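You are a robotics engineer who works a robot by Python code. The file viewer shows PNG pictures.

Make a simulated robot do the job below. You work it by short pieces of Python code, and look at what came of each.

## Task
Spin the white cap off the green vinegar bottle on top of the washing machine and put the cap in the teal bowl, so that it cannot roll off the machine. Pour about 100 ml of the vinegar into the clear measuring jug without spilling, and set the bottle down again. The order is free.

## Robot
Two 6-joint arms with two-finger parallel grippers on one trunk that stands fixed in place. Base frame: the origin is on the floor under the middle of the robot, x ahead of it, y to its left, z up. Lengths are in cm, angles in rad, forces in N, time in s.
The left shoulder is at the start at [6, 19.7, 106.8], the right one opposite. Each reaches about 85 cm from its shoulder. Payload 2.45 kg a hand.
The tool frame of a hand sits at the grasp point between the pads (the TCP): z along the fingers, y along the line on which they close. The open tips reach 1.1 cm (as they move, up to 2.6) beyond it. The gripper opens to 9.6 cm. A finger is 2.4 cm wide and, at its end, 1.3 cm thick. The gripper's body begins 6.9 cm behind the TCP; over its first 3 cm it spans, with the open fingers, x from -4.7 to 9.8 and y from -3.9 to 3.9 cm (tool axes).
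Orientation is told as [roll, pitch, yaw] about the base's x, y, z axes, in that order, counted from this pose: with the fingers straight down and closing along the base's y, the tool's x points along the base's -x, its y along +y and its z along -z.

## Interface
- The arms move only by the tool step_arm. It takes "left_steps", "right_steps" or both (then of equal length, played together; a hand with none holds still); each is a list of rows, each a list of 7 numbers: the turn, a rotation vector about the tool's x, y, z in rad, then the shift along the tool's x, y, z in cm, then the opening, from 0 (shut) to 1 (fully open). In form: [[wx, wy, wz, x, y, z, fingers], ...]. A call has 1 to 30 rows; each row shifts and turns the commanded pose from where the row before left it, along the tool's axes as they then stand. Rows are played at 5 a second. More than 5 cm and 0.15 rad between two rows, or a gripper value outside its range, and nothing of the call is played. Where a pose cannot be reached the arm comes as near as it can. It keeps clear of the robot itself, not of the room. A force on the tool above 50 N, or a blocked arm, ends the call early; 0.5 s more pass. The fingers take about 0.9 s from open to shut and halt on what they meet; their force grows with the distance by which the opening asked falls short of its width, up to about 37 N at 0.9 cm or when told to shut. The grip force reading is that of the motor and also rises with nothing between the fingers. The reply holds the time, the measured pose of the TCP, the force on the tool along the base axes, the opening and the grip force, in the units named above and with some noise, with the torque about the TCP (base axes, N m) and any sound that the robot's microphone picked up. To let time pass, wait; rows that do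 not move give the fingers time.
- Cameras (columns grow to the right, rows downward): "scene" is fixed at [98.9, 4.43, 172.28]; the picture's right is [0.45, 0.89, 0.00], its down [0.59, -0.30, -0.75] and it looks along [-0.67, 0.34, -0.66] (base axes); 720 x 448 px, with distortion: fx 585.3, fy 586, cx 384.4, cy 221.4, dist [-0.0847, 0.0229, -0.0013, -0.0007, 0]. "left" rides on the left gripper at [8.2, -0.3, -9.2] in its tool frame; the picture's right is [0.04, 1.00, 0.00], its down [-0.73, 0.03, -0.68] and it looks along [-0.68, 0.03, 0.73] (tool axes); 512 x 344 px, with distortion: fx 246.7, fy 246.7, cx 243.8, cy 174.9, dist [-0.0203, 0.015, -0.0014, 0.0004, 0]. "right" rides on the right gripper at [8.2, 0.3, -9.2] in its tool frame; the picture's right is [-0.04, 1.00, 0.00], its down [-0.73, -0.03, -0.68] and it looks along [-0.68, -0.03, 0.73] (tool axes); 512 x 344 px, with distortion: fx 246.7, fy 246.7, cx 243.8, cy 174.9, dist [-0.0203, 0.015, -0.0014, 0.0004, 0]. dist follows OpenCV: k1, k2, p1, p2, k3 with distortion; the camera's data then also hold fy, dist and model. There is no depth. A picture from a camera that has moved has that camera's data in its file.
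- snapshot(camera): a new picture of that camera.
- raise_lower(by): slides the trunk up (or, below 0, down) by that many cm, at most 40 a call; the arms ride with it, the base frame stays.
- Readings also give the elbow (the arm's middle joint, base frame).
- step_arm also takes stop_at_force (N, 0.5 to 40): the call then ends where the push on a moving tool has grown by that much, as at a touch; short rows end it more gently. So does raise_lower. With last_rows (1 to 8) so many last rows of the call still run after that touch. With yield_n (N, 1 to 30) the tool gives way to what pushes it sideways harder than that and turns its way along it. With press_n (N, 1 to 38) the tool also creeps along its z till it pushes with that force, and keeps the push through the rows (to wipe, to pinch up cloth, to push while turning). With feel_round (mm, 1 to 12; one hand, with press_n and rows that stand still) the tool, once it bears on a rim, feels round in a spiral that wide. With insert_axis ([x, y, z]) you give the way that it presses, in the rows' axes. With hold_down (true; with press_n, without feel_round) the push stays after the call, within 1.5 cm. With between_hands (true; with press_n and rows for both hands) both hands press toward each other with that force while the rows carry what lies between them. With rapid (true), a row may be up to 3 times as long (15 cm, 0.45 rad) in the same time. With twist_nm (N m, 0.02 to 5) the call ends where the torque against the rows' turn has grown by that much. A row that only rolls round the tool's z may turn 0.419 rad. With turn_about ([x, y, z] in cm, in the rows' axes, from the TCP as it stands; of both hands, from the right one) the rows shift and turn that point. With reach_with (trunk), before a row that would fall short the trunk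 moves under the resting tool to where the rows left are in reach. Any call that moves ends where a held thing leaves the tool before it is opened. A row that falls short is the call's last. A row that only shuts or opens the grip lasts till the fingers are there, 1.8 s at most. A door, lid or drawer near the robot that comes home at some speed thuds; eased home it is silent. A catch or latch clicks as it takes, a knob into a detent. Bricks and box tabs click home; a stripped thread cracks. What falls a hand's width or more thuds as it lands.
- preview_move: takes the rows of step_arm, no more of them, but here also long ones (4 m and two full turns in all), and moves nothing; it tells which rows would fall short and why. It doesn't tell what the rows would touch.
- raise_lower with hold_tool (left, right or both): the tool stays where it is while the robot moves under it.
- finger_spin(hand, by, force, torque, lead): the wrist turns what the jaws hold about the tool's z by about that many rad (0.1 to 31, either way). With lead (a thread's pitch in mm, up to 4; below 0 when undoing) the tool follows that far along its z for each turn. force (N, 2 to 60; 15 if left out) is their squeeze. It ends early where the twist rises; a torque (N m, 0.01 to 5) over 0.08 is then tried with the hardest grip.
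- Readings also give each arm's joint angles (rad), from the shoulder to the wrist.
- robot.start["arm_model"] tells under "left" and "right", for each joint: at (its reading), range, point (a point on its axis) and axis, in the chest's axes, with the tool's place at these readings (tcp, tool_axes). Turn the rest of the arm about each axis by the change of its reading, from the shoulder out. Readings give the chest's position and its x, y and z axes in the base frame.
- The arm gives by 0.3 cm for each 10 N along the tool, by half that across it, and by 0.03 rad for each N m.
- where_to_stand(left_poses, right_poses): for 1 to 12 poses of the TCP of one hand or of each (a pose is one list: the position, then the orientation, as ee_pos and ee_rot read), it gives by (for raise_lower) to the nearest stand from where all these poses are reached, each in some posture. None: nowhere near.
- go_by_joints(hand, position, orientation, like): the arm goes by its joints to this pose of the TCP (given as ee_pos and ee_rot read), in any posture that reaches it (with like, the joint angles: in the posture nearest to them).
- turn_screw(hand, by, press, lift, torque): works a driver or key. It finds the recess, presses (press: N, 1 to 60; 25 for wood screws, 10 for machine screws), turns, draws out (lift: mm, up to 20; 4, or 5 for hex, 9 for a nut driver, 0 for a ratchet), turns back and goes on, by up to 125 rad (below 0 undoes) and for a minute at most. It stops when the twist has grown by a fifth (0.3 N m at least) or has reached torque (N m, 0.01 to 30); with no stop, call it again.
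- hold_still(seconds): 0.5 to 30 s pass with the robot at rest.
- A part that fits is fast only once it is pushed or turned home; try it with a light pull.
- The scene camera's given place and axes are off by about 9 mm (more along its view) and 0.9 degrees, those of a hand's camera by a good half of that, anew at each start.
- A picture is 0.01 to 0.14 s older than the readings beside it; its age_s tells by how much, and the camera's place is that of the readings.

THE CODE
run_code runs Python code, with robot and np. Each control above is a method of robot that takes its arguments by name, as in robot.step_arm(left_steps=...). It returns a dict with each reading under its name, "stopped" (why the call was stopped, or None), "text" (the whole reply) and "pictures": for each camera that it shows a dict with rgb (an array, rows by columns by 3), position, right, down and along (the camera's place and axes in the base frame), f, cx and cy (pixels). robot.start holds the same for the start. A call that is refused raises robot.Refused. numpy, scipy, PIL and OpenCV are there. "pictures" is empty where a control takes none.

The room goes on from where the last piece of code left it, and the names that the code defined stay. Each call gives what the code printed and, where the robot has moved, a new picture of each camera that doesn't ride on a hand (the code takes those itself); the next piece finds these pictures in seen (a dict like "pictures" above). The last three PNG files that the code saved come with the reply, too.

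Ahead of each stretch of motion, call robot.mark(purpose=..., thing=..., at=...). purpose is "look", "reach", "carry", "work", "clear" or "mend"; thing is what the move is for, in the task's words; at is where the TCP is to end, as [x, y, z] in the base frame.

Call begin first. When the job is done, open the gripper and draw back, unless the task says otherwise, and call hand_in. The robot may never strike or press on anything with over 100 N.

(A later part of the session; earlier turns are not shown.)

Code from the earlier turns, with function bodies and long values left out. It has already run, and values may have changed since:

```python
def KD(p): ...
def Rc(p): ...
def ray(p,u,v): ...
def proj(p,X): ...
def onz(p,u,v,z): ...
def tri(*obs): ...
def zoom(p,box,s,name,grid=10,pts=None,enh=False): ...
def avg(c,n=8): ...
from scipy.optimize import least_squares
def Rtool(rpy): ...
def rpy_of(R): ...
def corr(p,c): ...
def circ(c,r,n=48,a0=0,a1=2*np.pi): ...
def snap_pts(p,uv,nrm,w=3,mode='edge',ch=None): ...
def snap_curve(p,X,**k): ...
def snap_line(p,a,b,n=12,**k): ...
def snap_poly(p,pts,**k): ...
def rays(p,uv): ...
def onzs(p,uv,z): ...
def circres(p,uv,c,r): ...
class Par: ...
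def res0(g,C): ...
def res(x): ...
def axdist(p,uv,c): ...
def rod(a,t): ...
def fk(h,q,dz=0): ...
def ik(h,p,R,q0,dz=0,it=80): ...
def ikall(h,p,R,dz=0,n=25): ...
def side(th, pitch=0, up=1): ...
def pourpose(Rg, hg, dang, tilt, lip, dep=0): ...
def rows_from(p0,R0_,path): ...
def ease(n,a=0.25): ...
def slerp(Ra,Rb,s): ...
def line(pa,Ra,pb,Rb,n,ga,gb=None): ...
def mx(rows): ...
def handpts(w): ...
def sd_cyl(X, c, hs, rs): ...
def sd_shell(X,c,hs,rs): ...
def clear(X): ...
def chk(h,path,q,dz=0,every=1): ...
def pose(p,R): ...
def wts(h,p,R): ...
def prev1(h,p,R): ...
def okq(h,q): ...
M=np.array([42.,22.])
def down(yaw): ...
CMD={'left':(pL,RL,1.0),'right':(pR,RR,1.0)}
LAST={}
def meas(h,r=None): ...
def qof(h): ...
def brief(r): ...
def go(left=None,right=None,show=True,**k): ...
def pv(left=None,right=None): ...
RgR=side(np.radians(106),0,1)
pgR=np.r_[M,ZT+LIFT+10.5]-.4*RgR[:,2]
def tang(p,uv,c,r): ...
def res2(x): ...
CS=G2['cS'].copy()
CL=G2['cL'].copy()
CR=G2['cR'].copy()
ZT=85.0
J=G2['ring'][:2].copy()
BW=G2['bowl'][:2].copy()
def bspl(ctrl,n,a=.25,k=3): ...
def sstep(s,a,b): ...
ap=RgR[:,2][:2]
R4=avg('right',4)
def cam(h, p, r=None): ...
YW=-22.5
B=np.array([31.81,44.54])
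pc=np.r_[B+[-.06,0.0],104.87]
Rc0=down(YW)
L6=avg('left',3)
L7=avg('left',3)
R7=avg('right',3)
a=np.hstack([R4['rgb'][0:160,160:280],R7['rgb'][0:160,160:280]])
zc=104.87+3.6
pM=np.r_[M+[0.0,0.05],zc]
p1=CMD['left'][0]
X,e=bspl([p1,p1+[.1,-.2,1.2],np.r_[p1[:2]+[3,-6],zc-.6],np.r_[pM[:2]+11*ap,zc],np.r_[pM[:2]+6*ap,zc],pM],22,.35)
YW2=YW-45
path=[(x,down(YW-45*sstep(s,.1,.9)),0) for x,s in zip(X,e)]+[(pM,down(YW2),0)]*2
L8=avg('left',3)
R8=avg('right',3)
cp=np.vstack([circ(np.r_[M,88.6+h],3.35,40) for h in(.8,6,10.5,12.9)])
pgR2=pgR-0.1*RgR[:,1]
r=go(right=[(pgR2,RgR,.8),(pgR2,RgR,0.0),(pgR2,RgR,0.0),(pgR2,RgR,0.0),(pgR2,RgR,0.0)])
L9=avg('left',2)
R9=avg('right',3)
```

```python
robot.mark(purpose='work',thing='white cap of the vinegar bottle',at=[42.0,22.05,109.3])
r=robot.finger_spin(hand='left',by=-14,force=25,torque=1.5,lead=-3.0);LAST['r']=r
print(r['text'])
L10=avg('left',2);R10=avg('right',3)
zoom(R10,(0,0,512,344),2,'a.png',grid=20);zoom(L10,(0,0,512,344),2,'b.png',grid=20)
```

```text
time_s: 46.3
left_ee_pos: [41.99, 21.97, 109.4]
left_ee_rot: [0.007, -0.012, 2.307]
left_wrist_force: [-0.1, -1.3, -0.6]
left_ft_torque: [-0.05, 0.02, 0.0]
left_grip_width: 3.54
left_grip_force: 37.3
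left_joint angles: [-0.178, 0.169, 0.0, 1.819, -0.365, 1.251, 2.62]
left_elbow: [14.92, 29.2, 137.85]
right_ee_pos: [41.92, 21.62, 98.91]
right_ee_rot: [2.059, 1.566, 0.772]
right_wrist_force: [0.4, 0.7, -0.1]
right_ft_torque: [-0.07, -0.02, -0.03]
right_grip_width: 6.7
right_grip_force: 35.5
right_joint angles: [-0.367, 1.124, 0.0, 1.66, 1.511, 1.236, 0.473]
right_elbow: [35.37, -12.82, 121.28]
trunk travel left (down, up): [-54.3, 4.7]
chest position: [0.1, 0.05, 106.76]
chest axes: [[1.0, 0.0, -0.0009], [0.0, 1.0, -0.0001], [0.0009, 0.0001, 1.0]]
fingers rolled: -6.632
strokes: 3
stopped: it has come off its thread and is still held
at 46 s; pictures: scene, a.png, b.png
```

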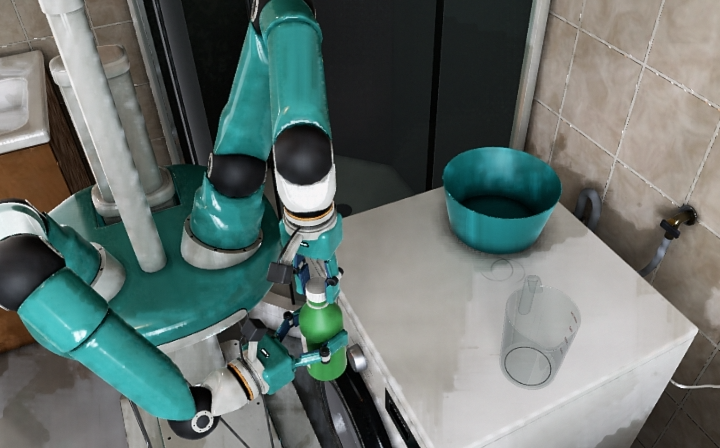

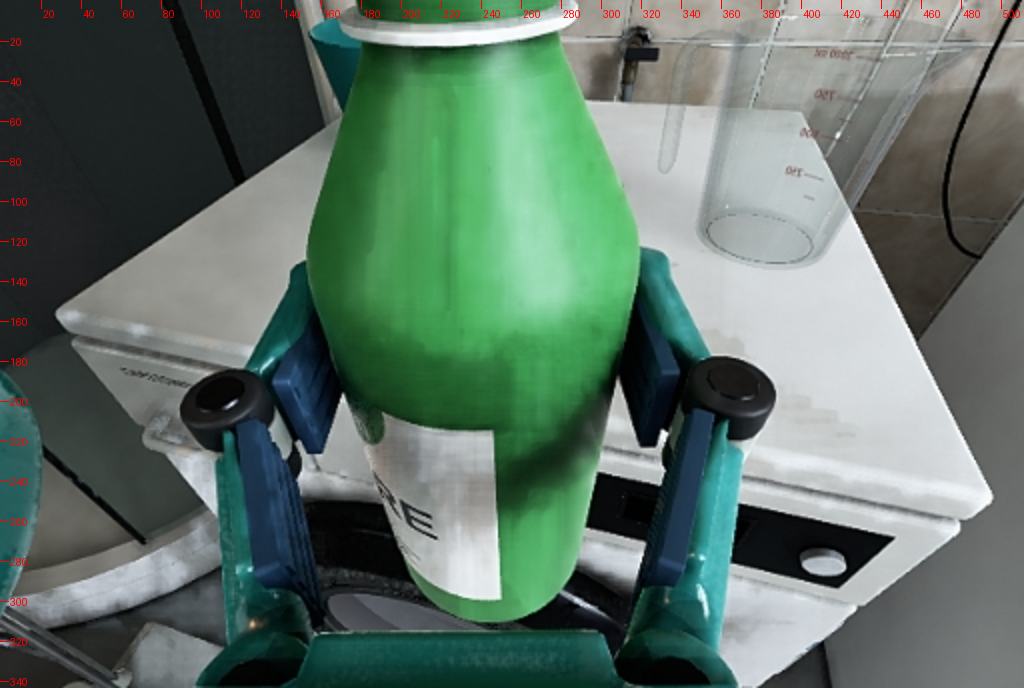

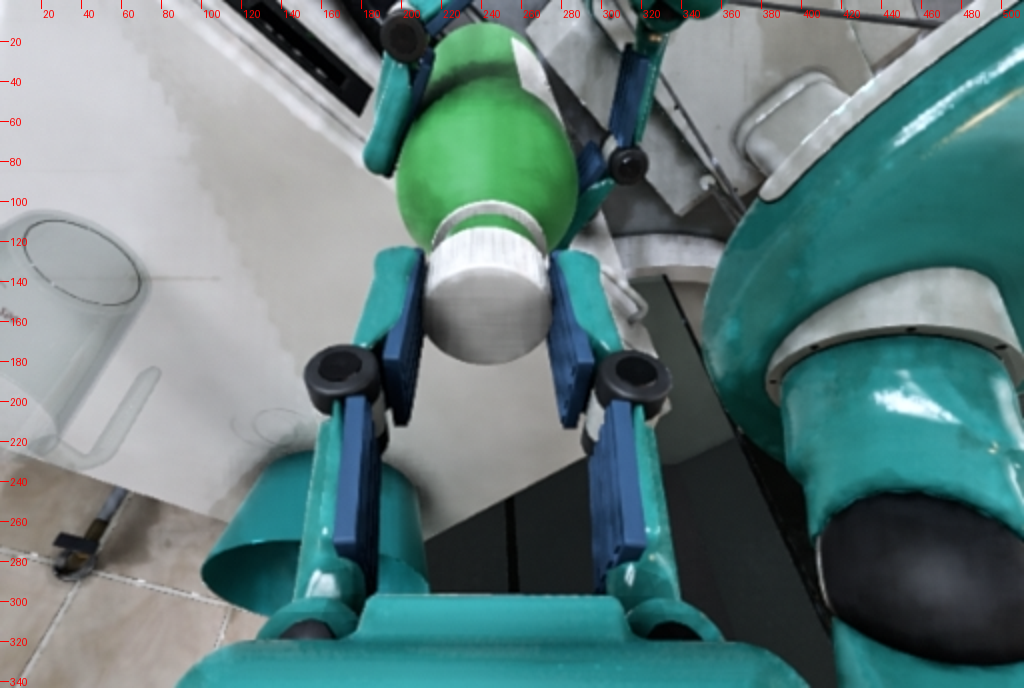

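```python
x,R=meas('left');CMD['left']=(x,R,0.0);CMD['right']=(CMD['right'][0],CMD['right'][1],0.0)
pb=np.r_[BW+2.0*np.array([np.cos(np.radians(128)),np.sin(np.radians(128))]),89.5];Rb=down(128)
robot.mark(purpose='carry',thing='white cap',at=[float(pb[0]),float(pb[1]),87.9])
r=go(line(x,R,x+[0,0,2.4],R,4,0.),stop_at_force=8)
L11=avg('left',3);R11=avg('right',3);S11=avg('scene',3)
zoom(L11,(160,20,330,220),5,'a.png',grid=10);zoom(S11,(280,250,370,390),7,'b.png')
if r['stopped'] is None:
    p1=CMD['left'][0]
    X,e=bspl([p1,p1+[-1,3,.6],[35,40,111],[24,64,107],[pb[0]+.3,pb[1]-1,103],[pb[0],pb[1],97],pb],22,.3)
    path=[(x_,slerp(R,Rb,s),0) for x_,s in zip(X,e)]
    chk('left',path,qof('left'),every=2);pv(path)
```

```text
t 47.9 stopped None
left [ 41.98  21.89 111.78] err [-0.01 -0.08 -0.02] [-0. -1. -1.] F [-0.3, 0.7, 0.3] T [-0.02, 0.0, 0.0] w 3.54 36.5 q [-0.201, 0.157, 0.0, 1.756, -0.354, 1.328, 2.611]
right [41.92 21.59 98.92] err [-0.09  0.    0.07] [ 5. -4.  3.] F [-0.1, -0.1, -0.5] T [-0.03, 0.02, 0.01] w 6.7 35.7 q [-0.365, 1.126, 0.0, 1.66, 1.513, 1.237, 0.471]
{"left joints allow a turn about the tool's z of": [5.585, -0.349], 'trunk travel left (down, up)': [-54.3, 4.7]}
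0 [ 41.9  22.3 111.9] [-0.19  0.16  1.76 -0.36  1.33  2.61] 0.0 {'mach': 25.3, 'bot': 21.7, 'jug': 28.9, 'bowl': 40.4}
2 [ 41.   24.8 112. ] [-0.14  0.11  1.78 -0.36  1.33  2.54] 0.0 {'mach': 24.9, 'bot': 19.2, 'jug': 27.2, 'bowl': 38.0}
4 [ 39.   29.7 111.8] [-0.    0.04  1.81 -0.37  1.32  2.4 ] 0.0 {'mach': 24.2, 'bot': 14.1, 'jug': 24.2, 'bowl': 33.0}
6 [ 36.1  37.  111.1] [ 0.23 -0.03  1.83 -0.36  1.29  2.16] 0.0 {'mach': 23.5, 'bot': 6.9, 'jug': 20.8, 'bowl': 25.5}
8 [ 32.6  45.  110. ] [ 0.51 -0.05  1.79 -0.33  1.25  1.85] 0.0 {'mach': 22.4, 'bot': 3.1, 'jug': 18.8, 'bowl': 17.5}
10 [ 29.1  52.9 108.8] [ 0.78  0.    1.68 -0.27  1.23  1.56] 0.0 {'mach': 21.2, 'bot': 5.7, 'jug': 17.5, 'bowl': 10.7}
12 [ 25.4  60.7 107.1] [ 1.    0.12  1.49 -0.2   1.23  1.3 ] 0.0 {'mach': 19.5, 'bot': 10.7, 'jug': 18.9, 'bowl': 7.5}
14 [ 21.8  68.1 104.3] [ 1.18  0.3   1.26 -0.14  1.26  1.09] 0.0 {'mach': 16.7, 'bot': 14.5, 'jug': 19.3, 'bowl': 9.4}
16 [20.1 71.7 97.8] [ 1.26  0.45  1.2  -0.12  1.16  1.01] 0.0 {'mach': 10.2, 'bot': 16.7, 'jug': 18.5, 'bowl': 8.2}
18 [20.  72.1 92.5] [ 1.28  0.52  1.25 -0.12  1.04  1.  ] 0.0 {'mach': 4.9, 'bot': 15.8, 'jug': 17.8, 'bowl': 4.0}
20 [20.  72.1 89.8] [ 1.29  0.56  1.26 -0.12  0.98  1.  ] 0.0 {'mach': 2.2, 'bot': 15.7, 'jug': 17.8, 'bowl': 3.1}
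21 [20.  72.1 89.5] [ 1.29  0.57  1.27 -0.12  0.98  1.  ] 0.0 {'mach': 1.9, 'bot': 15.7, 'jug': 17.8, 'bowl': 3.0}
[(np.float64(0.005), np.float64(4.38))] every row is in reach
at 48 s; pictures: scene, a.png, b.png
```

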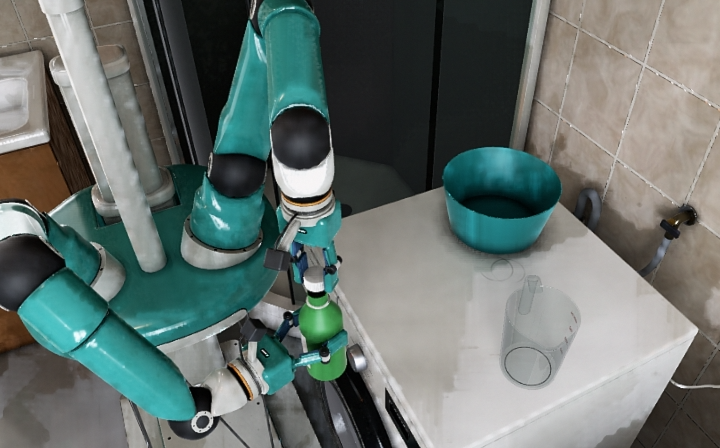

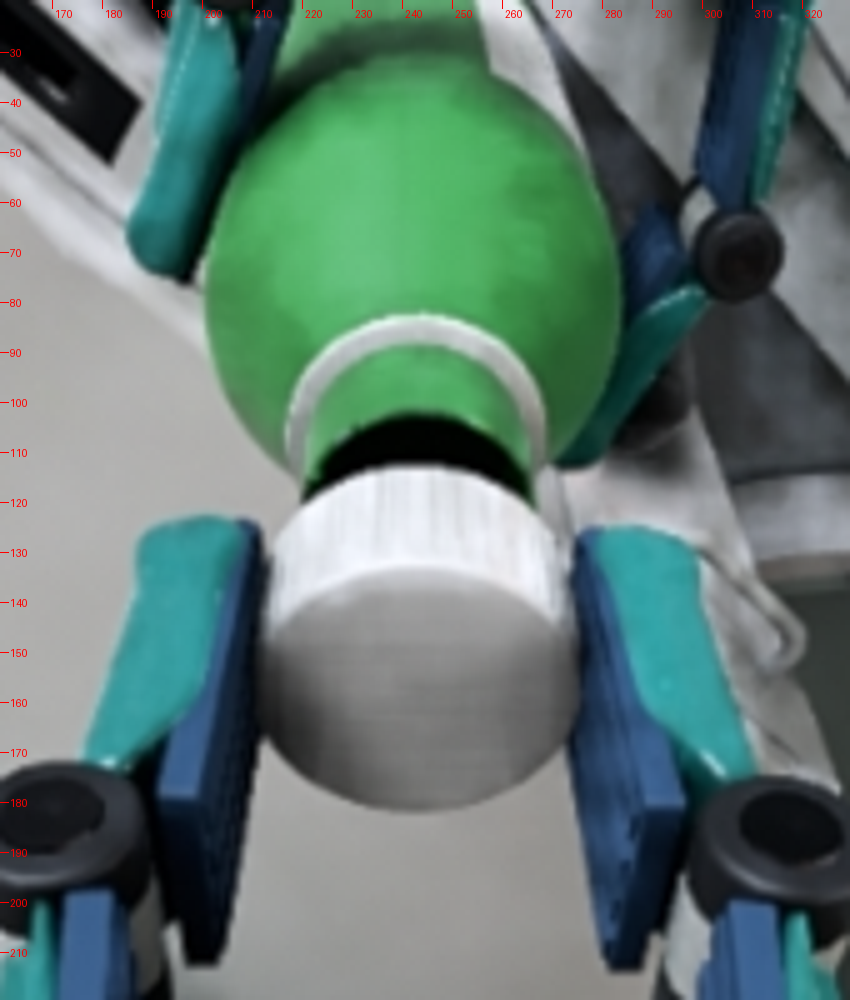

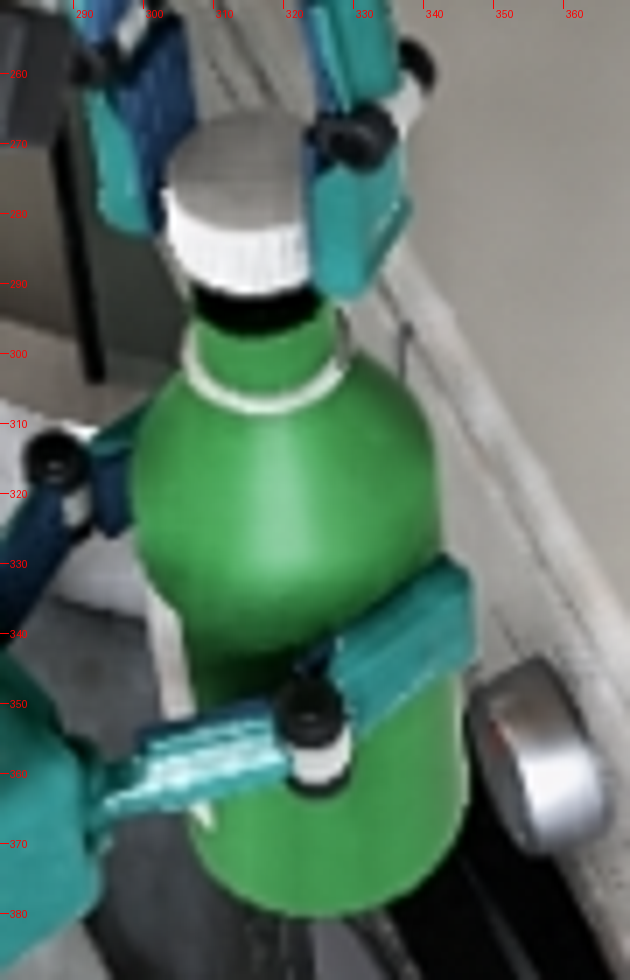

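```python
X,e=bspl([p1,p1+[-1,3,.6],[35,40,111],[24,64,107],[pb[0]+.3,pb[1]-1,103],[pb[0],pb[1],97],pb],24,.3)
path=[(x_,slerp(R,Rb,s),0) for x_,s in zip(X,e)]
r=go(path)
if r['stopped'] is None:
    r=go([(pb-[0,0,d],Rb,0) for d in(.5,.9,1.2,1.4,1.6,1.8,2.0,2.2)],stop_at_force=3)
    print(r['text'])
L12=avg('left',3);S12=avg('scene',3);R12=avg('right',3)
zoom(L12,(0,0,512,344),2,'a.png',grid=20);zoom(S12,(280,250,370,390),7,'b.png')
```

```text
t 53.1 stopped None
left [19.69 72.11 89.27] err [-0.26  0.02 -0.23] [ 6. -0.  3.] F [0.7, 0.3, 0.2] T [0.0, 0.0, -0.01] w 3.54 37.1 q [1.29, 0.564, 0.0, 1.271, -0.115, 0.969, 0.997]
right [41.91 21.59 98.93] err [-0.1   0.    0.08] [ 5. -4.  4.] F [-0.3, 0.1, -0.6] T [0.0, 0.0, 0.01] w 6.7 35.8 q [-0.365, 1.126, 0.0, 1.66, 1.513, 1.237, 0.471]
{"left joints allow a turn about the tool's z of": [4.014, -1.92], 'trunk travel left (down, up)': [-54.3, 4.7]}
t 54.8 stopped stopped in row 6 (left hand): the force on the tool changed by as much as was asked; the commanded pose now lies on the row's line, as far along as the tool got
left [19.71 72.13 88.06] err [-0.24  0.04  0.76] [8. 1. 3.] F [0.0, 0.9, 2.2] T [0.03, 0.04, 0.0] w 3.54 37.5 q [1.292, 0.581, 0.0, 1.281, -0.119, 0.939, 1.0]
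right [41.78 21.57 98.73] err [-0.23 -0.02 -0.12] [ 6. -5.  5.] F [0.2, -0.6, 0.0] T [0.0, 0.0, -0.03] w 6.7 35.3 q [-0.365, 1.127, 0.0, 1.66, 1.513, 1.237, 0.469]
{"left joints allow a turn about the tool's z of": [4.014, -1.92], 'trunk travel left (down, up)': [-54.3, 4.7], 'stopped in row 6 (left hand)': "the force on the tool changed by as much as was asked; the commanded pose now lies on the row's line, as far along as the tool got"}
time_s: 54.8
left_ee_pos: [19.71, 72.13, 88.06]
left_ee_rot: [-0.004, -0.007, 2.237]
left_wrist_force: [0.0, 0.9, 2.2]
left_ft_torque: [0.03, 0.04, 0.0]
left_grip_width: 3.54
left_grip_force: 37.5
left_joint angles: [1.292, 0.581, 0.0, 1.281, -0.119, 0.939, 1.0]
left_elbow: [11.85, 48.18, 124.34]
right_ee_pos: [41.78, 21.57, 98.73]
right_ee_rot: [2.2, 1.563, 0.913]
right_wrist_force: [0.2, -0.6, 0.0]
right_ft_torque: [0.0, 0.0, -0.03]
right_grip_width: 6.7
right_grip_force: 35.3
right_joint angles: [-0.365, 1.127, 0.0, 1.66, 1.513, 1.237, 0.469]
right_elbow: [35.42, -12.74, 121.35]
left joints allow a turn about the tool's z of: [4.014, -1.92]
trunk travel left (down, up): [-54.3, 4.7]
chest position: [0.07, 0.04, 106.76]
chest axes: [[1.0, 0.0, -0.0006], [0.0, 1.0, 0.0], [0.0006, 0.0, 1.0]]
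stopped in row 6 (left hand): the force on the tool changed by as much as was asked; the commanded pose now lies on the row's line, as far along as the tool got
at 55 s; pictures: scene, a.png, b.png
```

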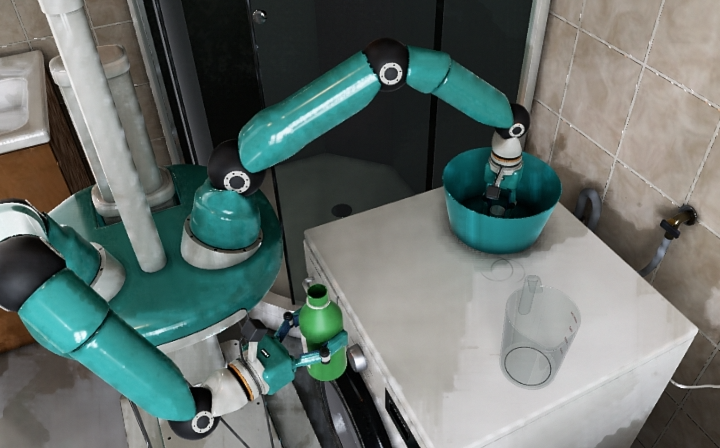

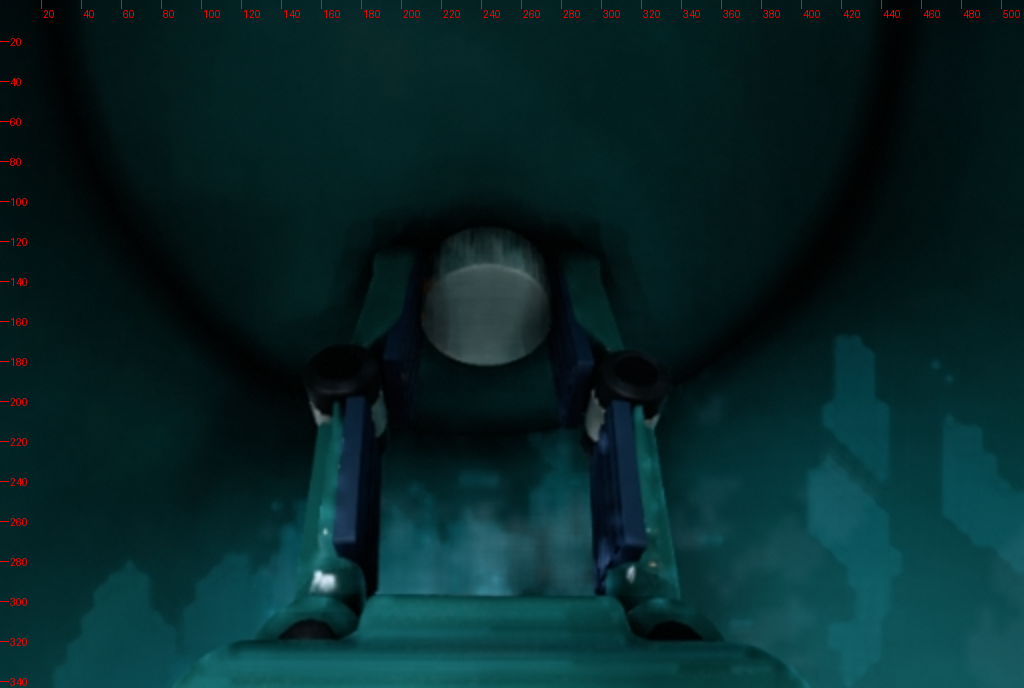

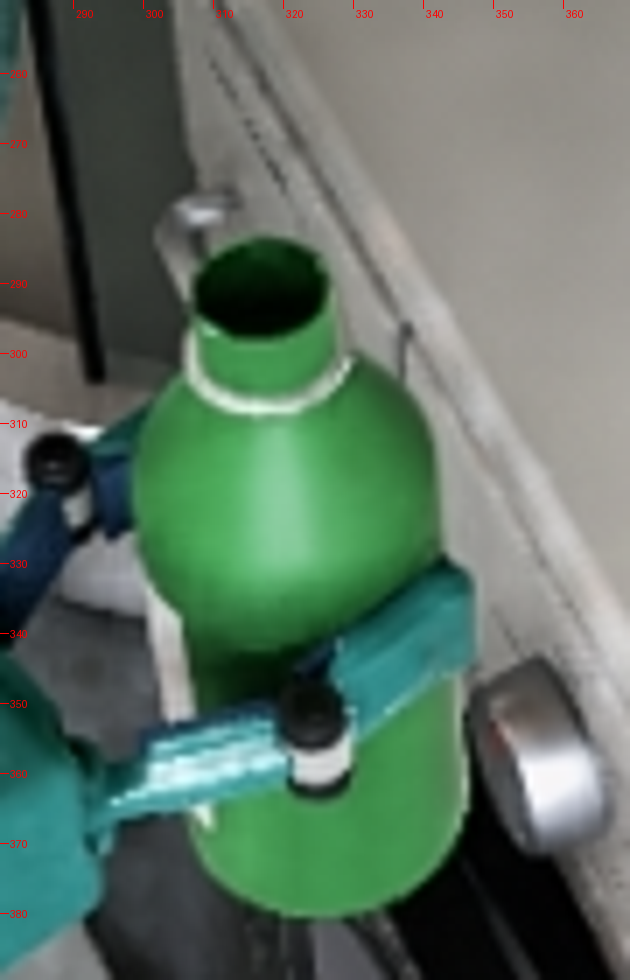

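```python
S12c=corr(S12,CS)
mo=snap_poly(S12,[(307.4,291),(308.5,287.5),(311.5,285),(317,283.6),(322,284.5),(325.5,287),(326.5,290.5),(325,294.3),(321,297),(315.5,297.8),(310.5,296.3),(308,294)],w=1.5)
for z in(107.3,107.6,107.9): print(z,least_squares(lambda v:circres(S12c,mo,np.r_[v[:2],z],v[2]),[42,22,1.5]).x)
ZB=88.65; Mb=np.array([41.93,22.0])
BOT=[Mb,ZB]
def clear(X):
    d=np.linalg.norm(np.maximum(np.maximum([4,31.3,0]-X,X-[63.7,89,ZT]),0),axis=1).min()
    pr,Rr,g=CMD['right'];Y=pr+handpts(max(6.7,9.6*g))@Rr.T
    return dict(mach=d,bot=sd_cyl(X,BOT[0],BOT[1]+np.array([0,13,16.7,19]),[3.35,3.35,1.8,1.6]),jug=min(sd_cyl(X,J,[ZT,99.6],[5,6]),sd_cyl(X,np.array([47.7,58.6]),[87,98.9],[1.5,2]),sd_cyl(X,np.array([60.4,51.5]),[96,99.6],[.5,1.6])),bowl=sd_shell(X,BW,[ZT,97.3],[10,12.4]),rh=np.linalg.norm(X[:,None]-Y[None],axis=2).min())
x,R=meas('left');CMD['left']=(np.r_[pb[:2],88.15],Rb,0.0)
THL=np.radians(-62);PT=np.radians(10);HG=6.3
RgL=side(THL,PT,1);pgL=np.r_[Mb,ZB+HG]-0.3*RgL[:,2]
preL=pgL-8.5*RgL[:,2]
p0=CMD['left'][0]
X,e=bspl([p0,p0+[0,0,8],p0+[0.5,-1,15.5],[25,60,106],[31,44,102.5],pgL-14*RgL[:,2],preL],27,.25)
pathB=[(x_,slerp(Rb,RgL,sstep(s,.17,1.0)),.55+.45*sstep(s,.3,.8)) for x_,s in zip(X,e)]
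pathB=[(p0,Rb,.55)]+pathB
chk('left',pathB,qof('left'),every=2);pv(pathB)
print(clear(pgL+handpts(9.6)@RgL.T),clear(pgL+handpts(6.7)@RgL.T))
```

```text
107.3 [42.02 21.93  1.41]
107.6 [42.28 21.85  1.4 ]
107.9 [42.54 21.77  1.39]
0 [20.  72.1 88.2] [ 1.29  0.59  1.27 -0.12  0.95  1.  ] 0.0 {'mach': 0.9, 'bot': 40.4, 'jug': 17.9, 'bowl': 2.7, 'rh': 41.7}
2 [20.  72.1 89. ] [ 1.29  0.57  1.27 -0.12  0.97  1.  ] 0.0 {'mach': 1.8, 'bot': 40.4, 'jug': 17.9, 'bowl': 2.9, 'rh': 41.7}
4 [20.  72.1 91.7] [ 1.28  0.53  1.25 -0.12  1.02  1.  ] 0.0 {'mach': 4.4, 'bot': 40.4, 'jug': 17.9, 'bowl': 3.4, 'rh': 41.7}
6 [20.1 71.8 96. ] [ 1.27  0.47  1.22 -0.11  1.12  1.  ] 0.0 {'mach': 8.8, 'bot': 40.1, 'jug': 18.1, 'bowl': 6.3, 'rh': 41.4}
8 [ 20.8  70.1 101.4] [ 1.24  0.38  1.2  -0.1   1.24  1.01] 0.0 {'mach': 14.1, 'bot': 39.0, 'jug': 19.1, 'bowl': 7.9, 'rh': 40.5}
10 [ 22.7  65.5 104.4] [ 1.2   0.29  1.28 -0.02  1.33  1.01] 0.0 {'mach': 17.0, 'bot': 36.0, 'jug': 19.8, 'bowl': 6.4, 'rh': 37.7}
12 [ 24.9  60.1 105.1] [1.18 0.23 1.4  0.13 1.38 0.98] 0.0 {'mach': 17.6, 'bot': 32.7, 'jug': 17.1, 'bowl': 5.4, 'rh': 34.7}
14 [ 27.   54.6 104.5] [1.18 0.21 1.52 0.31 1.43 0.9 ] 0.0 {'mach': 17.2, 'bot': 29.8, 'jug': 14.6, 'bowl': 6.3, 'rh': 31.0}
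16 [ 29.1  49.2 103.4] [1.18 0.23 1.67 0.49 1.46 0.79] 0.0 {'mach': 16.3, 'bot': 24.6, 'jug': 13.6, 'bowl': 7.6, 'rh': 25.4}
18 [ 31.2  43.9 101.7] [1.16 0.29 1.81 0.65 1.47 0.65] 0.0 {'mach': 14.9, 'bot': 19.5, 'jug': 13.0, 'bowl': 7.0, 'rh': 20.1}
20 [33.4 38.8 99.6] [1.11 0.38 1.94 0.78 1.45 0.51] 0.0 {'mach': 12.5, 'bot': 14.5, 'jug': 13.5, 'bowl': 4.8, 'rh': 14.9}
22 [35.5 34.4 97.8] [1.04 0.46 2.03 0.89 1.41 0.38] 0.0 {'mach': 9.8, 'bot': 10.1, 'jug': 14.4, 'bowl': 2.0, 'rh': 10.2}
24 [37.  31.4 96.9] [0.98 0.51 2.09 0.96 1.36 0.32] 0.0 {'mach': 8.5, 'bot': 7.1, 'jug': 15.6, 'bowl': 4.5, 'rh': 6.8}
26 [37.8 29.8 96.5] [0.95 0.52 2.12 1.   1.33 0.29] 0.0 {'mach': 8.1, 'bot': 5.6, 'jug': 15.5, 'bowl': 6.1, 'rh': 5.1}
27 [37.9 29.7 96.5] [0.94 0.52 2.12 1.01 1.32 0.29] 0.0 {'mach': 8.0, 'bot': 5.5, 'jug': 15.6, 'bowl': 6.3, 'rh': 4.9}
[(np.float64(0.125), np.float64(2.95))] every row is in reach
{'mach': np.float64(6.589750019027081), 'bot': np.float64(1.4919189961118087), 'jug': np.float64(16.101261150008618), 'bowl': np.float64(14.750131500315646), 'rh': np.float64(1.44046785728111)} {'mach': np.float64(6.589750019027081), 'bot': np.float64(0.12179520189806618), 'jug': np.float64(16.101261150008618), 'bowl': np.float64(14.750131500315646), 'rh': np.float64(1.1587975978339538)}
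at 55 s; pictures: scene
```

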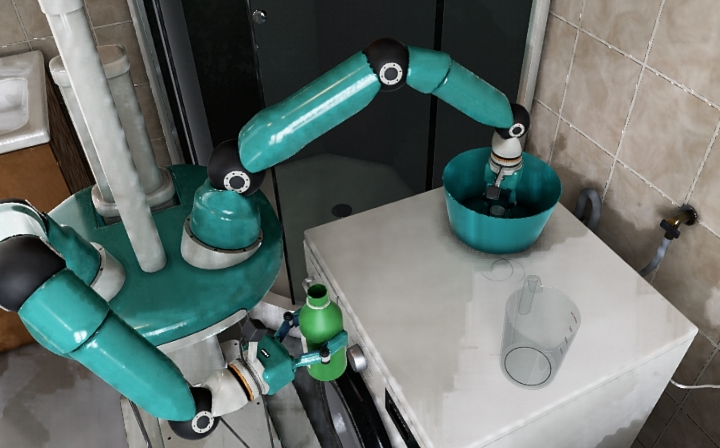

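```python
X,e=bspl([p0,p0+[0,0,8],p0+[0.5,-1,15.5],[25,60,106],[31.5,43,103.5],pgL-13*RgL[:,2]+[0,0,.7],preL],26,.25)
pathB=[(x_,slerp(Rb,RgL,sstep(s,.2,1.3)/sstep(1.,.2,1.3)),.55+.45*sstep(s,.3,.8)) for x_,s in zip(X,e)]
chk('left',pathB[13:],[1.18,0.21,1.52,0.31,1.43,0.9],every=2);pv(pathB)
robot.mark(purpose='clear',thing='white cap',at=list(map(float,p0)))
r=go([(p0,Rb,.55)])
L13=avg('left',2)
robot.mark(purpose='reach',thing='vinegar bottle',at=list(map(float,pgL)))
r=go(pathB+[pathB[-1]]*3);print(r.get('left_mean force'),r.get('right_mean force'))
L14=avg('left',4);R14=avg('right',4);S14=avg('scene',4)
cp=np.vstack([circ(np.r_[Mb,ZB+h],3.35,40) for h in(.8,6.3,12.9)])
zoom(L14,(0,0,512,344),2,'a.png',grid=20,pts=proj(corr(L14,CL),cp));zoom(L13,(0,0,512,344),2,'b.png',grid=20);zoom(R14,(0,0,512,344),2,'c.png',grid=20)
```

```text
0 [ 27.7  53.  104.8] [1.08 0.12 1.64 0.2  1.3  1.02] 0.0 {'mach': 17.5, 'bot': 26.5, 'jug': 14.2, 'bowl': 7.4, 'rh': 29.1}
2 [ 29.9  47.4 103.7] [1.07 0.12 1.77 0.39 1.3  0.92] 0.0 {'mach': 16.7, 'bot': 22.7, 'jug': 13.7, 'bowl': 9.9, 'rh': 23.5}
4 [ 32.1  41.9 102. ] [1.06 0.17 1.91 0.58 1.3  0.77] 0.0 {'mach': 15.1, 'bot': 17.3, 'jug': 13.7, 'bowl': 10.3, 'rh': 17.8}
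6 [34.4 36.7 99.7] [1.03 0.29 2.03 0.77 1.3  0.58] 0.0 {'mach': 13.0, 'bot': 12.2, 'jug': 13.8, 'bowl': 8.3, 'rh': 12.4}
8 [36.3 32.8 97.8] [0.99 0.41 2.09 0.91 1.31 0.41] 0.0 {'mach': 10.3, 'bot': 8.4, 'jug': 14.9, 'bowl': 4.7, 'rh': 8.3}
10 [37.4 30.4 96.8] [0.95 0.5  2.12 0.98 1.32 0.32] 0.0 {'mach': 8.6, 'bot': 6.2, 'jug': 15.6, 'bowl': 5.6, 'rh': 5.8}
12 [37.9 29.7 96.5] [0.94 0.52 2.12 1.01 1.32 0.29] 0.0 {'mach': 8.0, 'bot': 5.5, 'jug': 15.6, 'bowl': 6.3, 'rh': 4.9}
[(np.float64(0.12), np.float64(3.08))] every row is in reach
t 55.5 stopped None
left [19.77 71.86 88.01] err [-0.18 -0.23 -0.14] [8. 1. 3.] F [0.5, -0.2, -1.2] T [-0.01, -0.02, 0.01] w 5.31 0.1 q [1.29, 0.579, 0.0, 1.286, -0.12, 0.935, 1.002]
right [41.79 21.57 98.75] err [-0.22 -0.02 -0.1 ] [ 5. -4.  5.] F [0.0, -0.1, 0.2] T [-0.01, 0.0, -0.04] w 6.7 35.6 q [-0.365, 1.127, 0.0, 1.66, 1.513, 1.237, 0.469]
{"left joints allow a turn about the tool's z of": [4.014, -1.92], 'trunk travel left (down, up)': [-54.3, 4.7]}
t 61.4 stopped None
left [37.92 29.51 96.45] err [ 0.06 -0.14 -0.03] [6. 2. 5.] F [0.4, 0.2, -0.3] T [-0.01, 0.02, 0.02] w 9.61 0.0 q [0.939, 0.517, 0.0, 2.126, 1.012, 1.319, 0.29]
right [41.8  21.57 98.73] err [-0.21 -0.02 -0.12] [ 6. -5.  5.] F [0.6, -0.5, -1.3] T [-0.02, 0.01, -0.03] w 6.7 35.5 q [-0.365, 1.127, 0.0, 1.66, 1.513, 1.237, 0.469]
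{"left joints allow a turn about the tool's z of": [3.142, -2.618], 'trunk travel left (down, up)': [-54.3, 4.7]}
[0.42, -0.15, -0.13] [0.2, -0.34, 0.14]
at 61 s; pictures: scene, a.png, b.png, c.png
```

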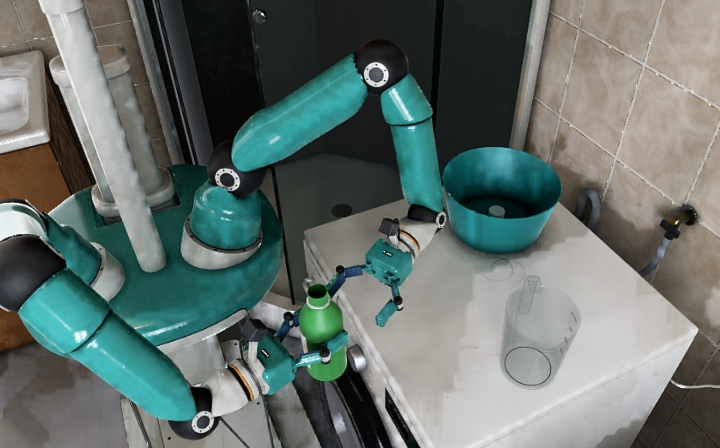

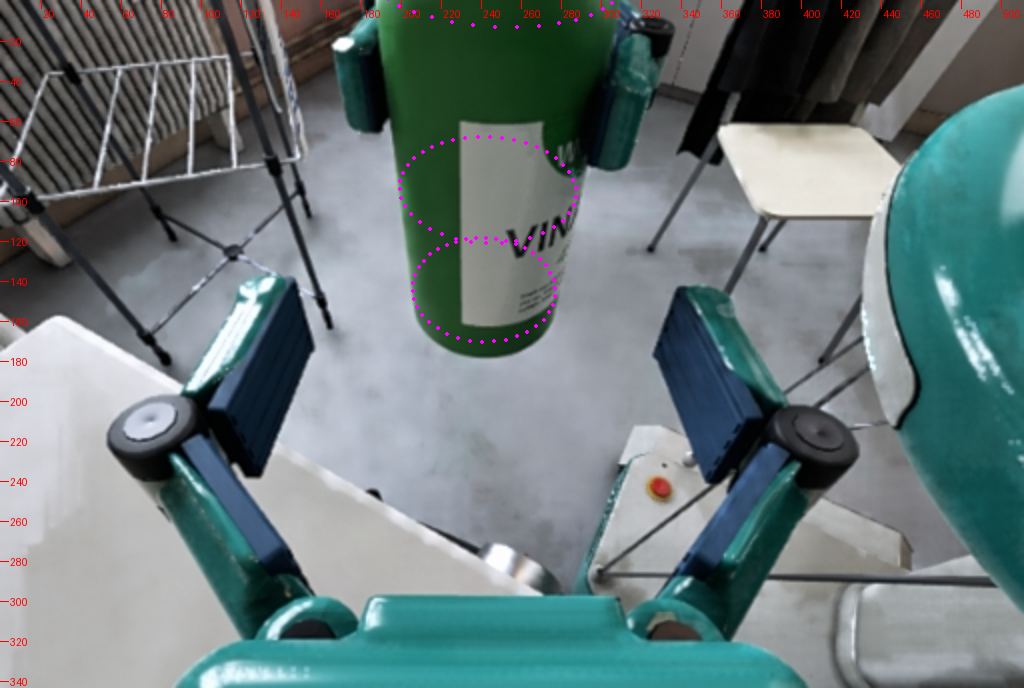

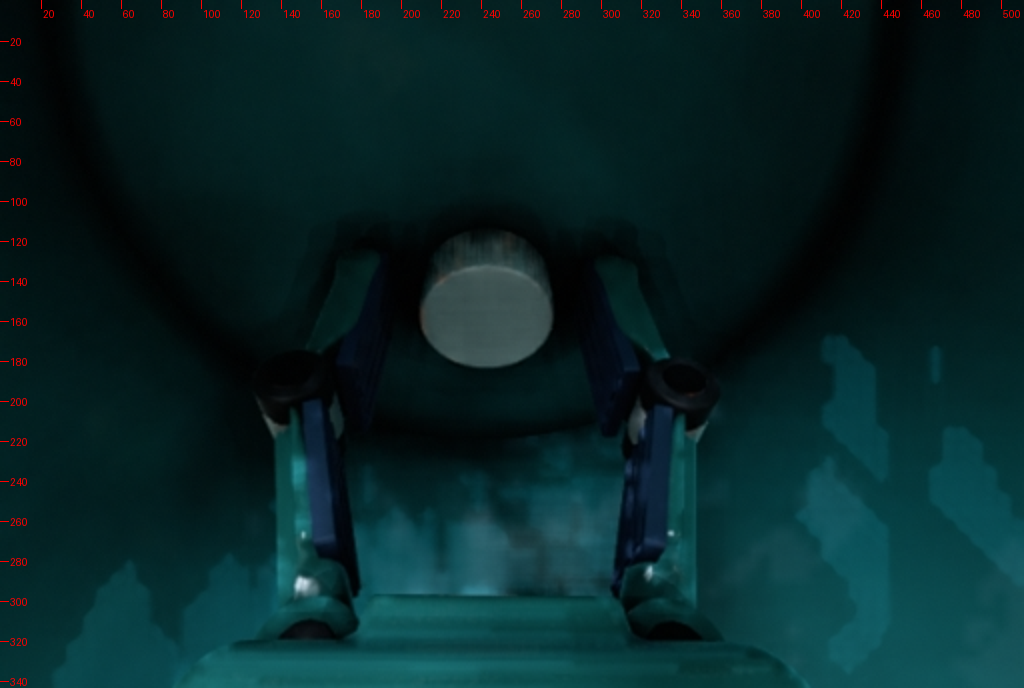

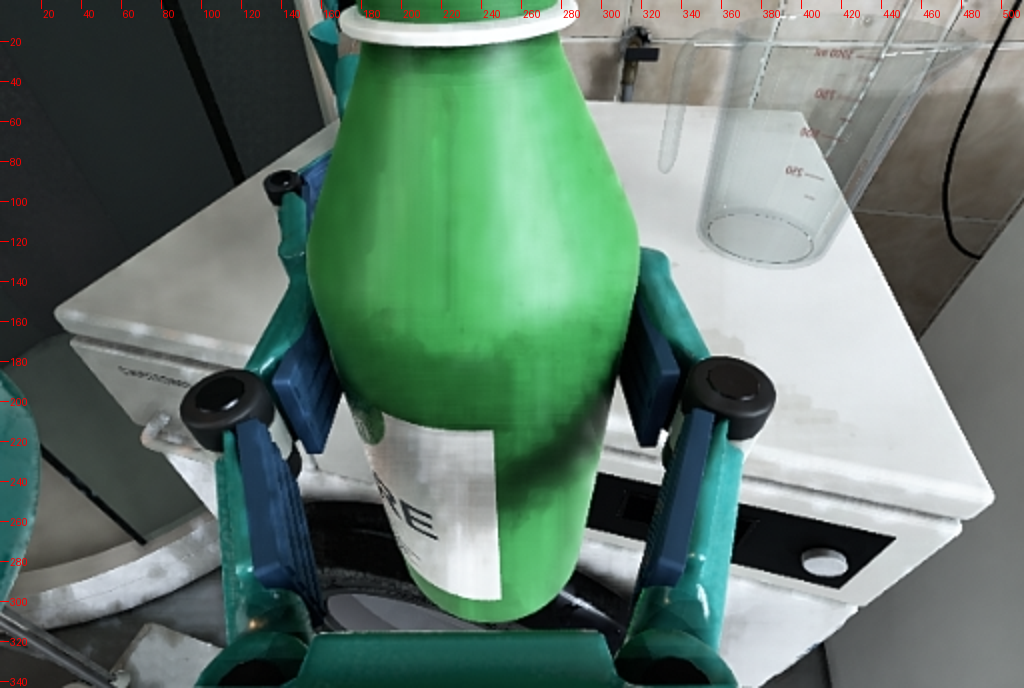

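```python
L14c=corr(L14,CL);R14c=corr(R14,CR)
eL14=np.r_[snap_line(L14,(194.3,70),(205,150),9,w=3),snap_line(L14,(292,90),(279,150),7,w=3)]
eR14=np.r_[snap_line(R14,(176,218),(198,275),7,w=3),snap_line(R14,(303,205),(290.5,275),8,w=3),snap_line(R14,(154.5,142),(156,149),2,w=2),snap_line(R14,(317.5,137),(316.3,144),2,w=2)]
def cylres(p,uv,c,a,r):
    o,d=rays(p,uv);n=np.cross(d,a);n/=np.linalg.norm(n,axis=1)[:,None];return np.abs(n@(c-o))-r
def f(v,sets):
    c=np.r_[v[:2],95];a=np.r_[v[2:4],1];a/=np.linalg.norm(a)
    return np.concatenate([cylres(p,uv,c,a,3.36)/.03 for p,uv in sets]+[v[2:4]/.03])
for sets in([(L14c,eL14)],[(R14c,eR14)],[(L14c,eL14),(R14c,eR14)]):
    s=least_squares(f,[*Mb,0,0],args=(sets,),loss='soft_l1');print(s.x[:2],s.x[2:]*100,np.abs(s.fun).max())
x,R=meas('left');print(R.T@(L14['position']-x))
x,R=meas('right');print(R.T@(R14['position']-x))
zoom(L14,(170,0,330,200),5,'a.png',pts=eL14);zoom(R14,(130,0,340,330),4,'b.png',pts=eR14)
```

```text
[41.69 22.32] [0.13 0.12] 3.92121945072601
[41.87 22.13] [ 0.29 -0.72] 2.287613206999447
[41.85 22.13] [ 0.69 -0.72] 4.2761008779011345
[ 8.12 -0.37 -9.25]
[ 8.28  0.46 -9.13]
at 61 s; pictures: a.png, b.png
```

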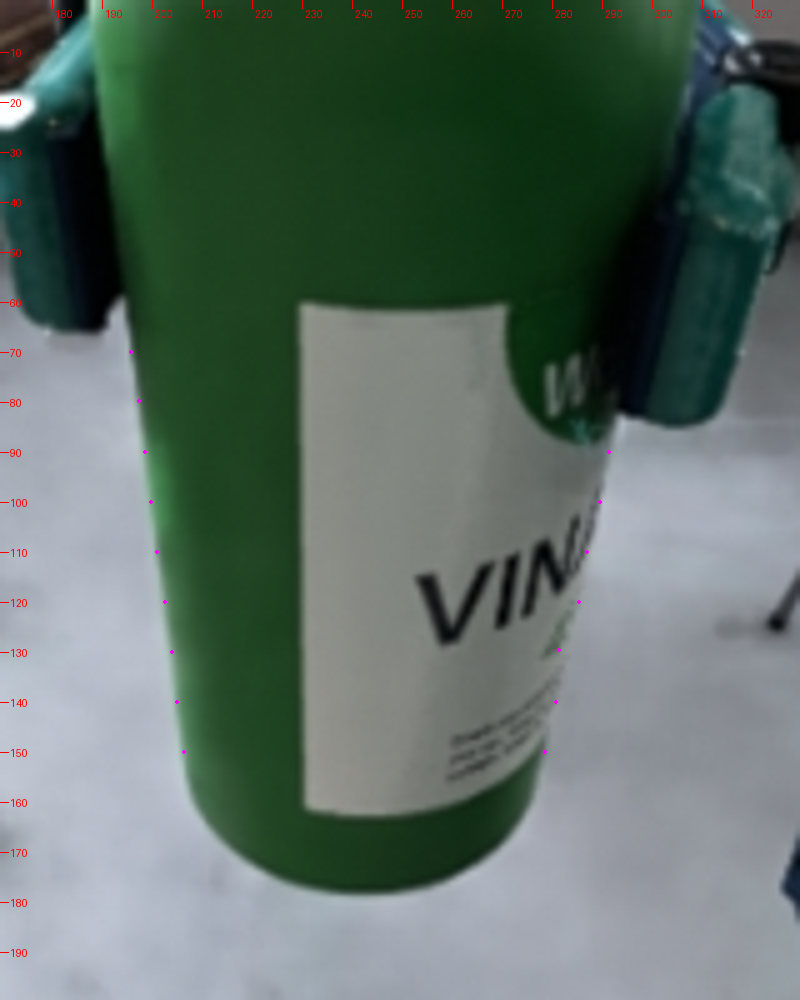

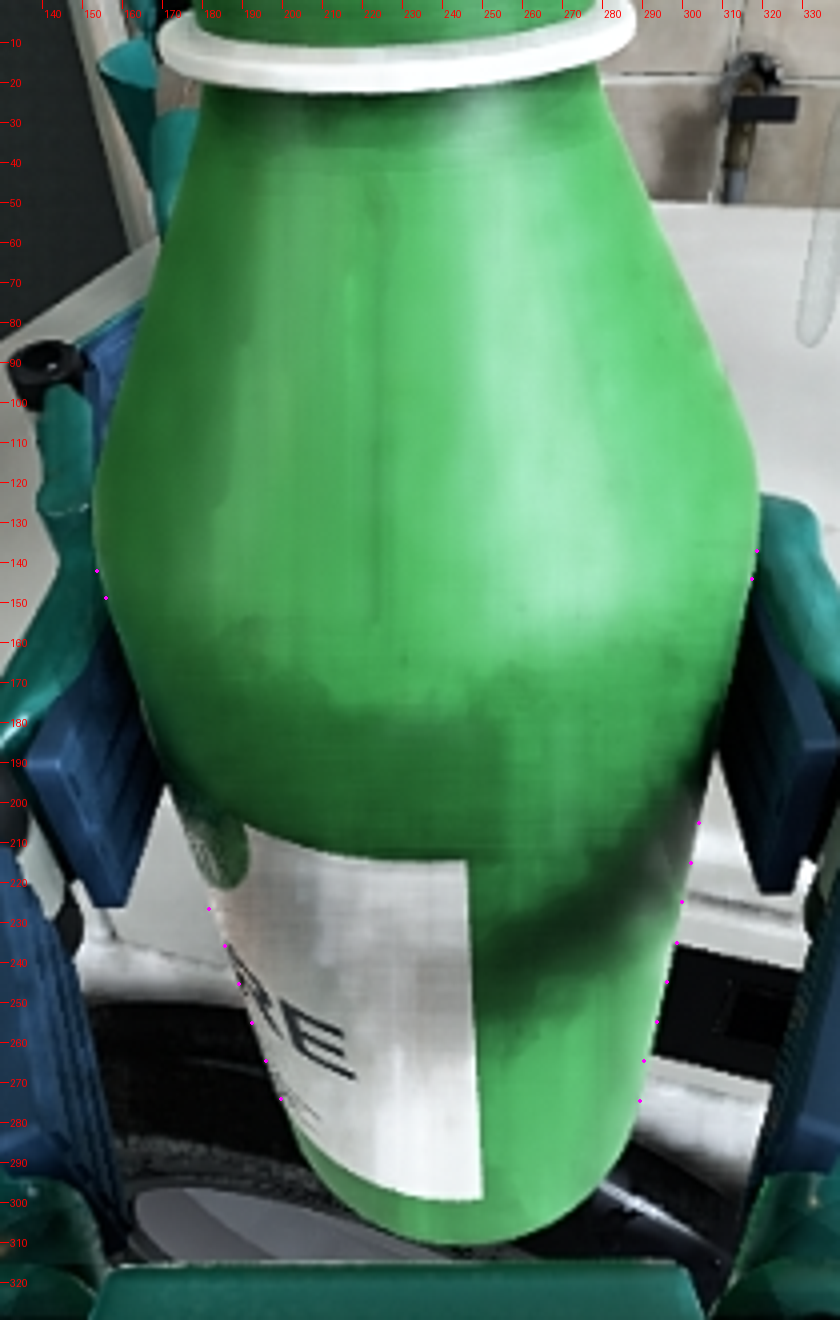

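```python
Mb=np.array([41.80,22.2]);ZB=88.55;BOT[:]=[Mb,ZB]
pgL=np.r_[Mb,ZB+HG]-0.3*RgL[:,2]+[-.03,.06,0]
r=go(line(CMD['left'][0],RgL,pgL,RgL,8,1.0,0.9),stop_at_force=None) if False else go(line(CMD['left'][0],RgL,pgL,RgL,8,1.0,0.9))
L15=avg('left',3);L15c=corr(L15,CL);x,R=meas('left')
zoom(L15,(0,0,512,344),2,'a.png',grid=20,pts=proj(L15c,np.vstack([circ(np.r_[Mb,ZB+h],3.36,40) for h in(.8,6.3,12.9)])))
```

```text
t 63.3 stopped None
left [41.67 22.52 95.06] err [ 0.04 -0.    0.16] [ 1. -1.  2.] F [0.1, -0.8, 0.1] T [0.05, -0.02, 0.02] w 8.74 0.0 q [0.745, 0.59, 0.0, 2.213, 1.223, 1.183, 0.175]
right [41.8  21.58 98.73] err [-0.21 -0.01 -0.12] [ 5. -4.  3.] F [-0.2, -0.6, -0.4] T [0.02, 0.02, -0.01] w 6.7 35.3 q [-0.365, 1.127, 0.0, 1.66, 1.513, 1.237, 0.469]
{"left joints allow a turn about the tool's z of": [3.142, -2.793], 'trunk travel left (down, up)': [-54.3, 4.7]}
at 63 s; pictures: scene, a.png
```

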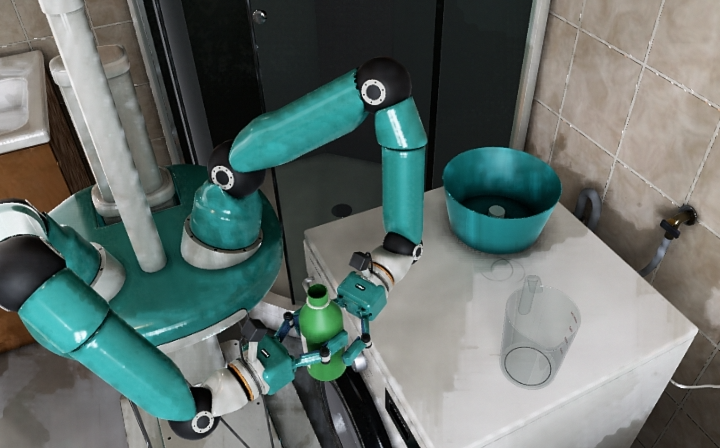

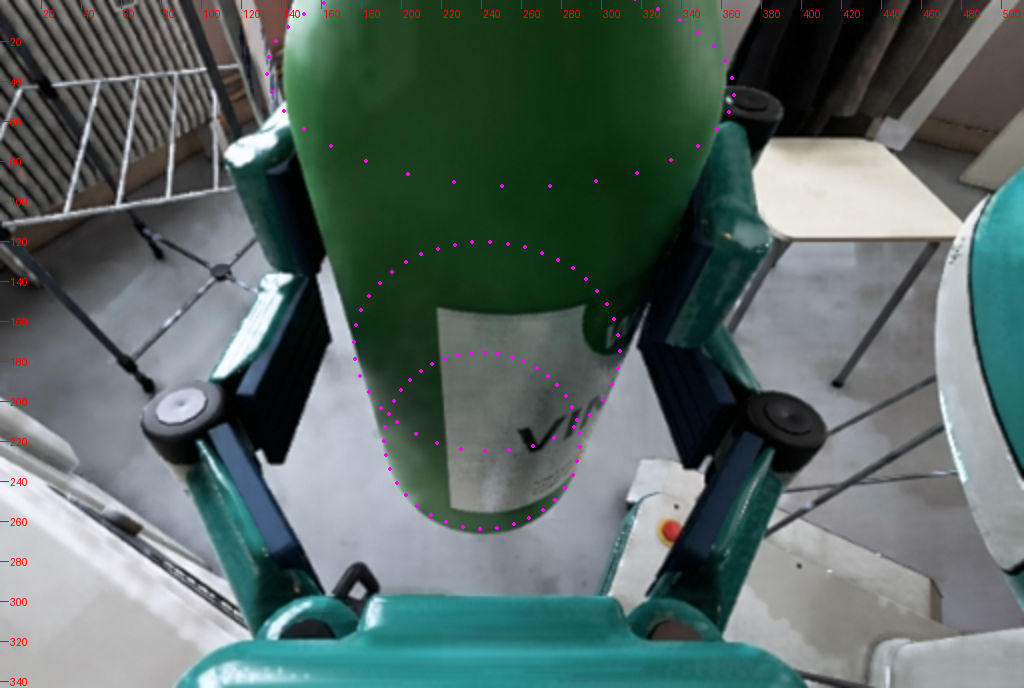

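```python
pgL2=pgL+0.08*RgL[:,1]
r=go([(pgL2,RgL,.78),(pgL2,RgL,0.),(pgL2,RgL,0.),(pgL2,RgL,0.),(pgL2,RgL,0.)]);print(r.get('left_mean force'),r.get('right_mean force'))
L16=avg('left',3);zoom(L16,(0,0,512,344),2,'a.png',grid=20)
```

```text
t 65.3 stopped None
left [41.55 22.57 94.85] err [-0.01  0.09 -0.05] [1. 2. 4.] F [1.3, 1.4, -0.9] T [0.0, -0.02, 0.0] w 6.54 36.8 q [0.747, 0.588, 0.0, 2.217, 1.223, 1.183, 0.175]
right [41.78 21.54 98.75] err [-0.23 -0.05 -0.1 ] [ 6. -4.  6.] F [-0.8, -1.0, -0.2] T [-0.06, -0.02, -0.01] w 6.7 35.7 q [-0.365, 1.127, 0.0, 1.662, 1.513, 1.237, 0.469]
{"left joints allow a turn about the tool's z of": [3.142, -2.793], 'trunk travel left (down, up)': [-54.3, 4.7]}
[0.53, 1.11, 0.02] [-0.81, -0.98, 0.26]
at 65 s; pictures: scene, a.png
```

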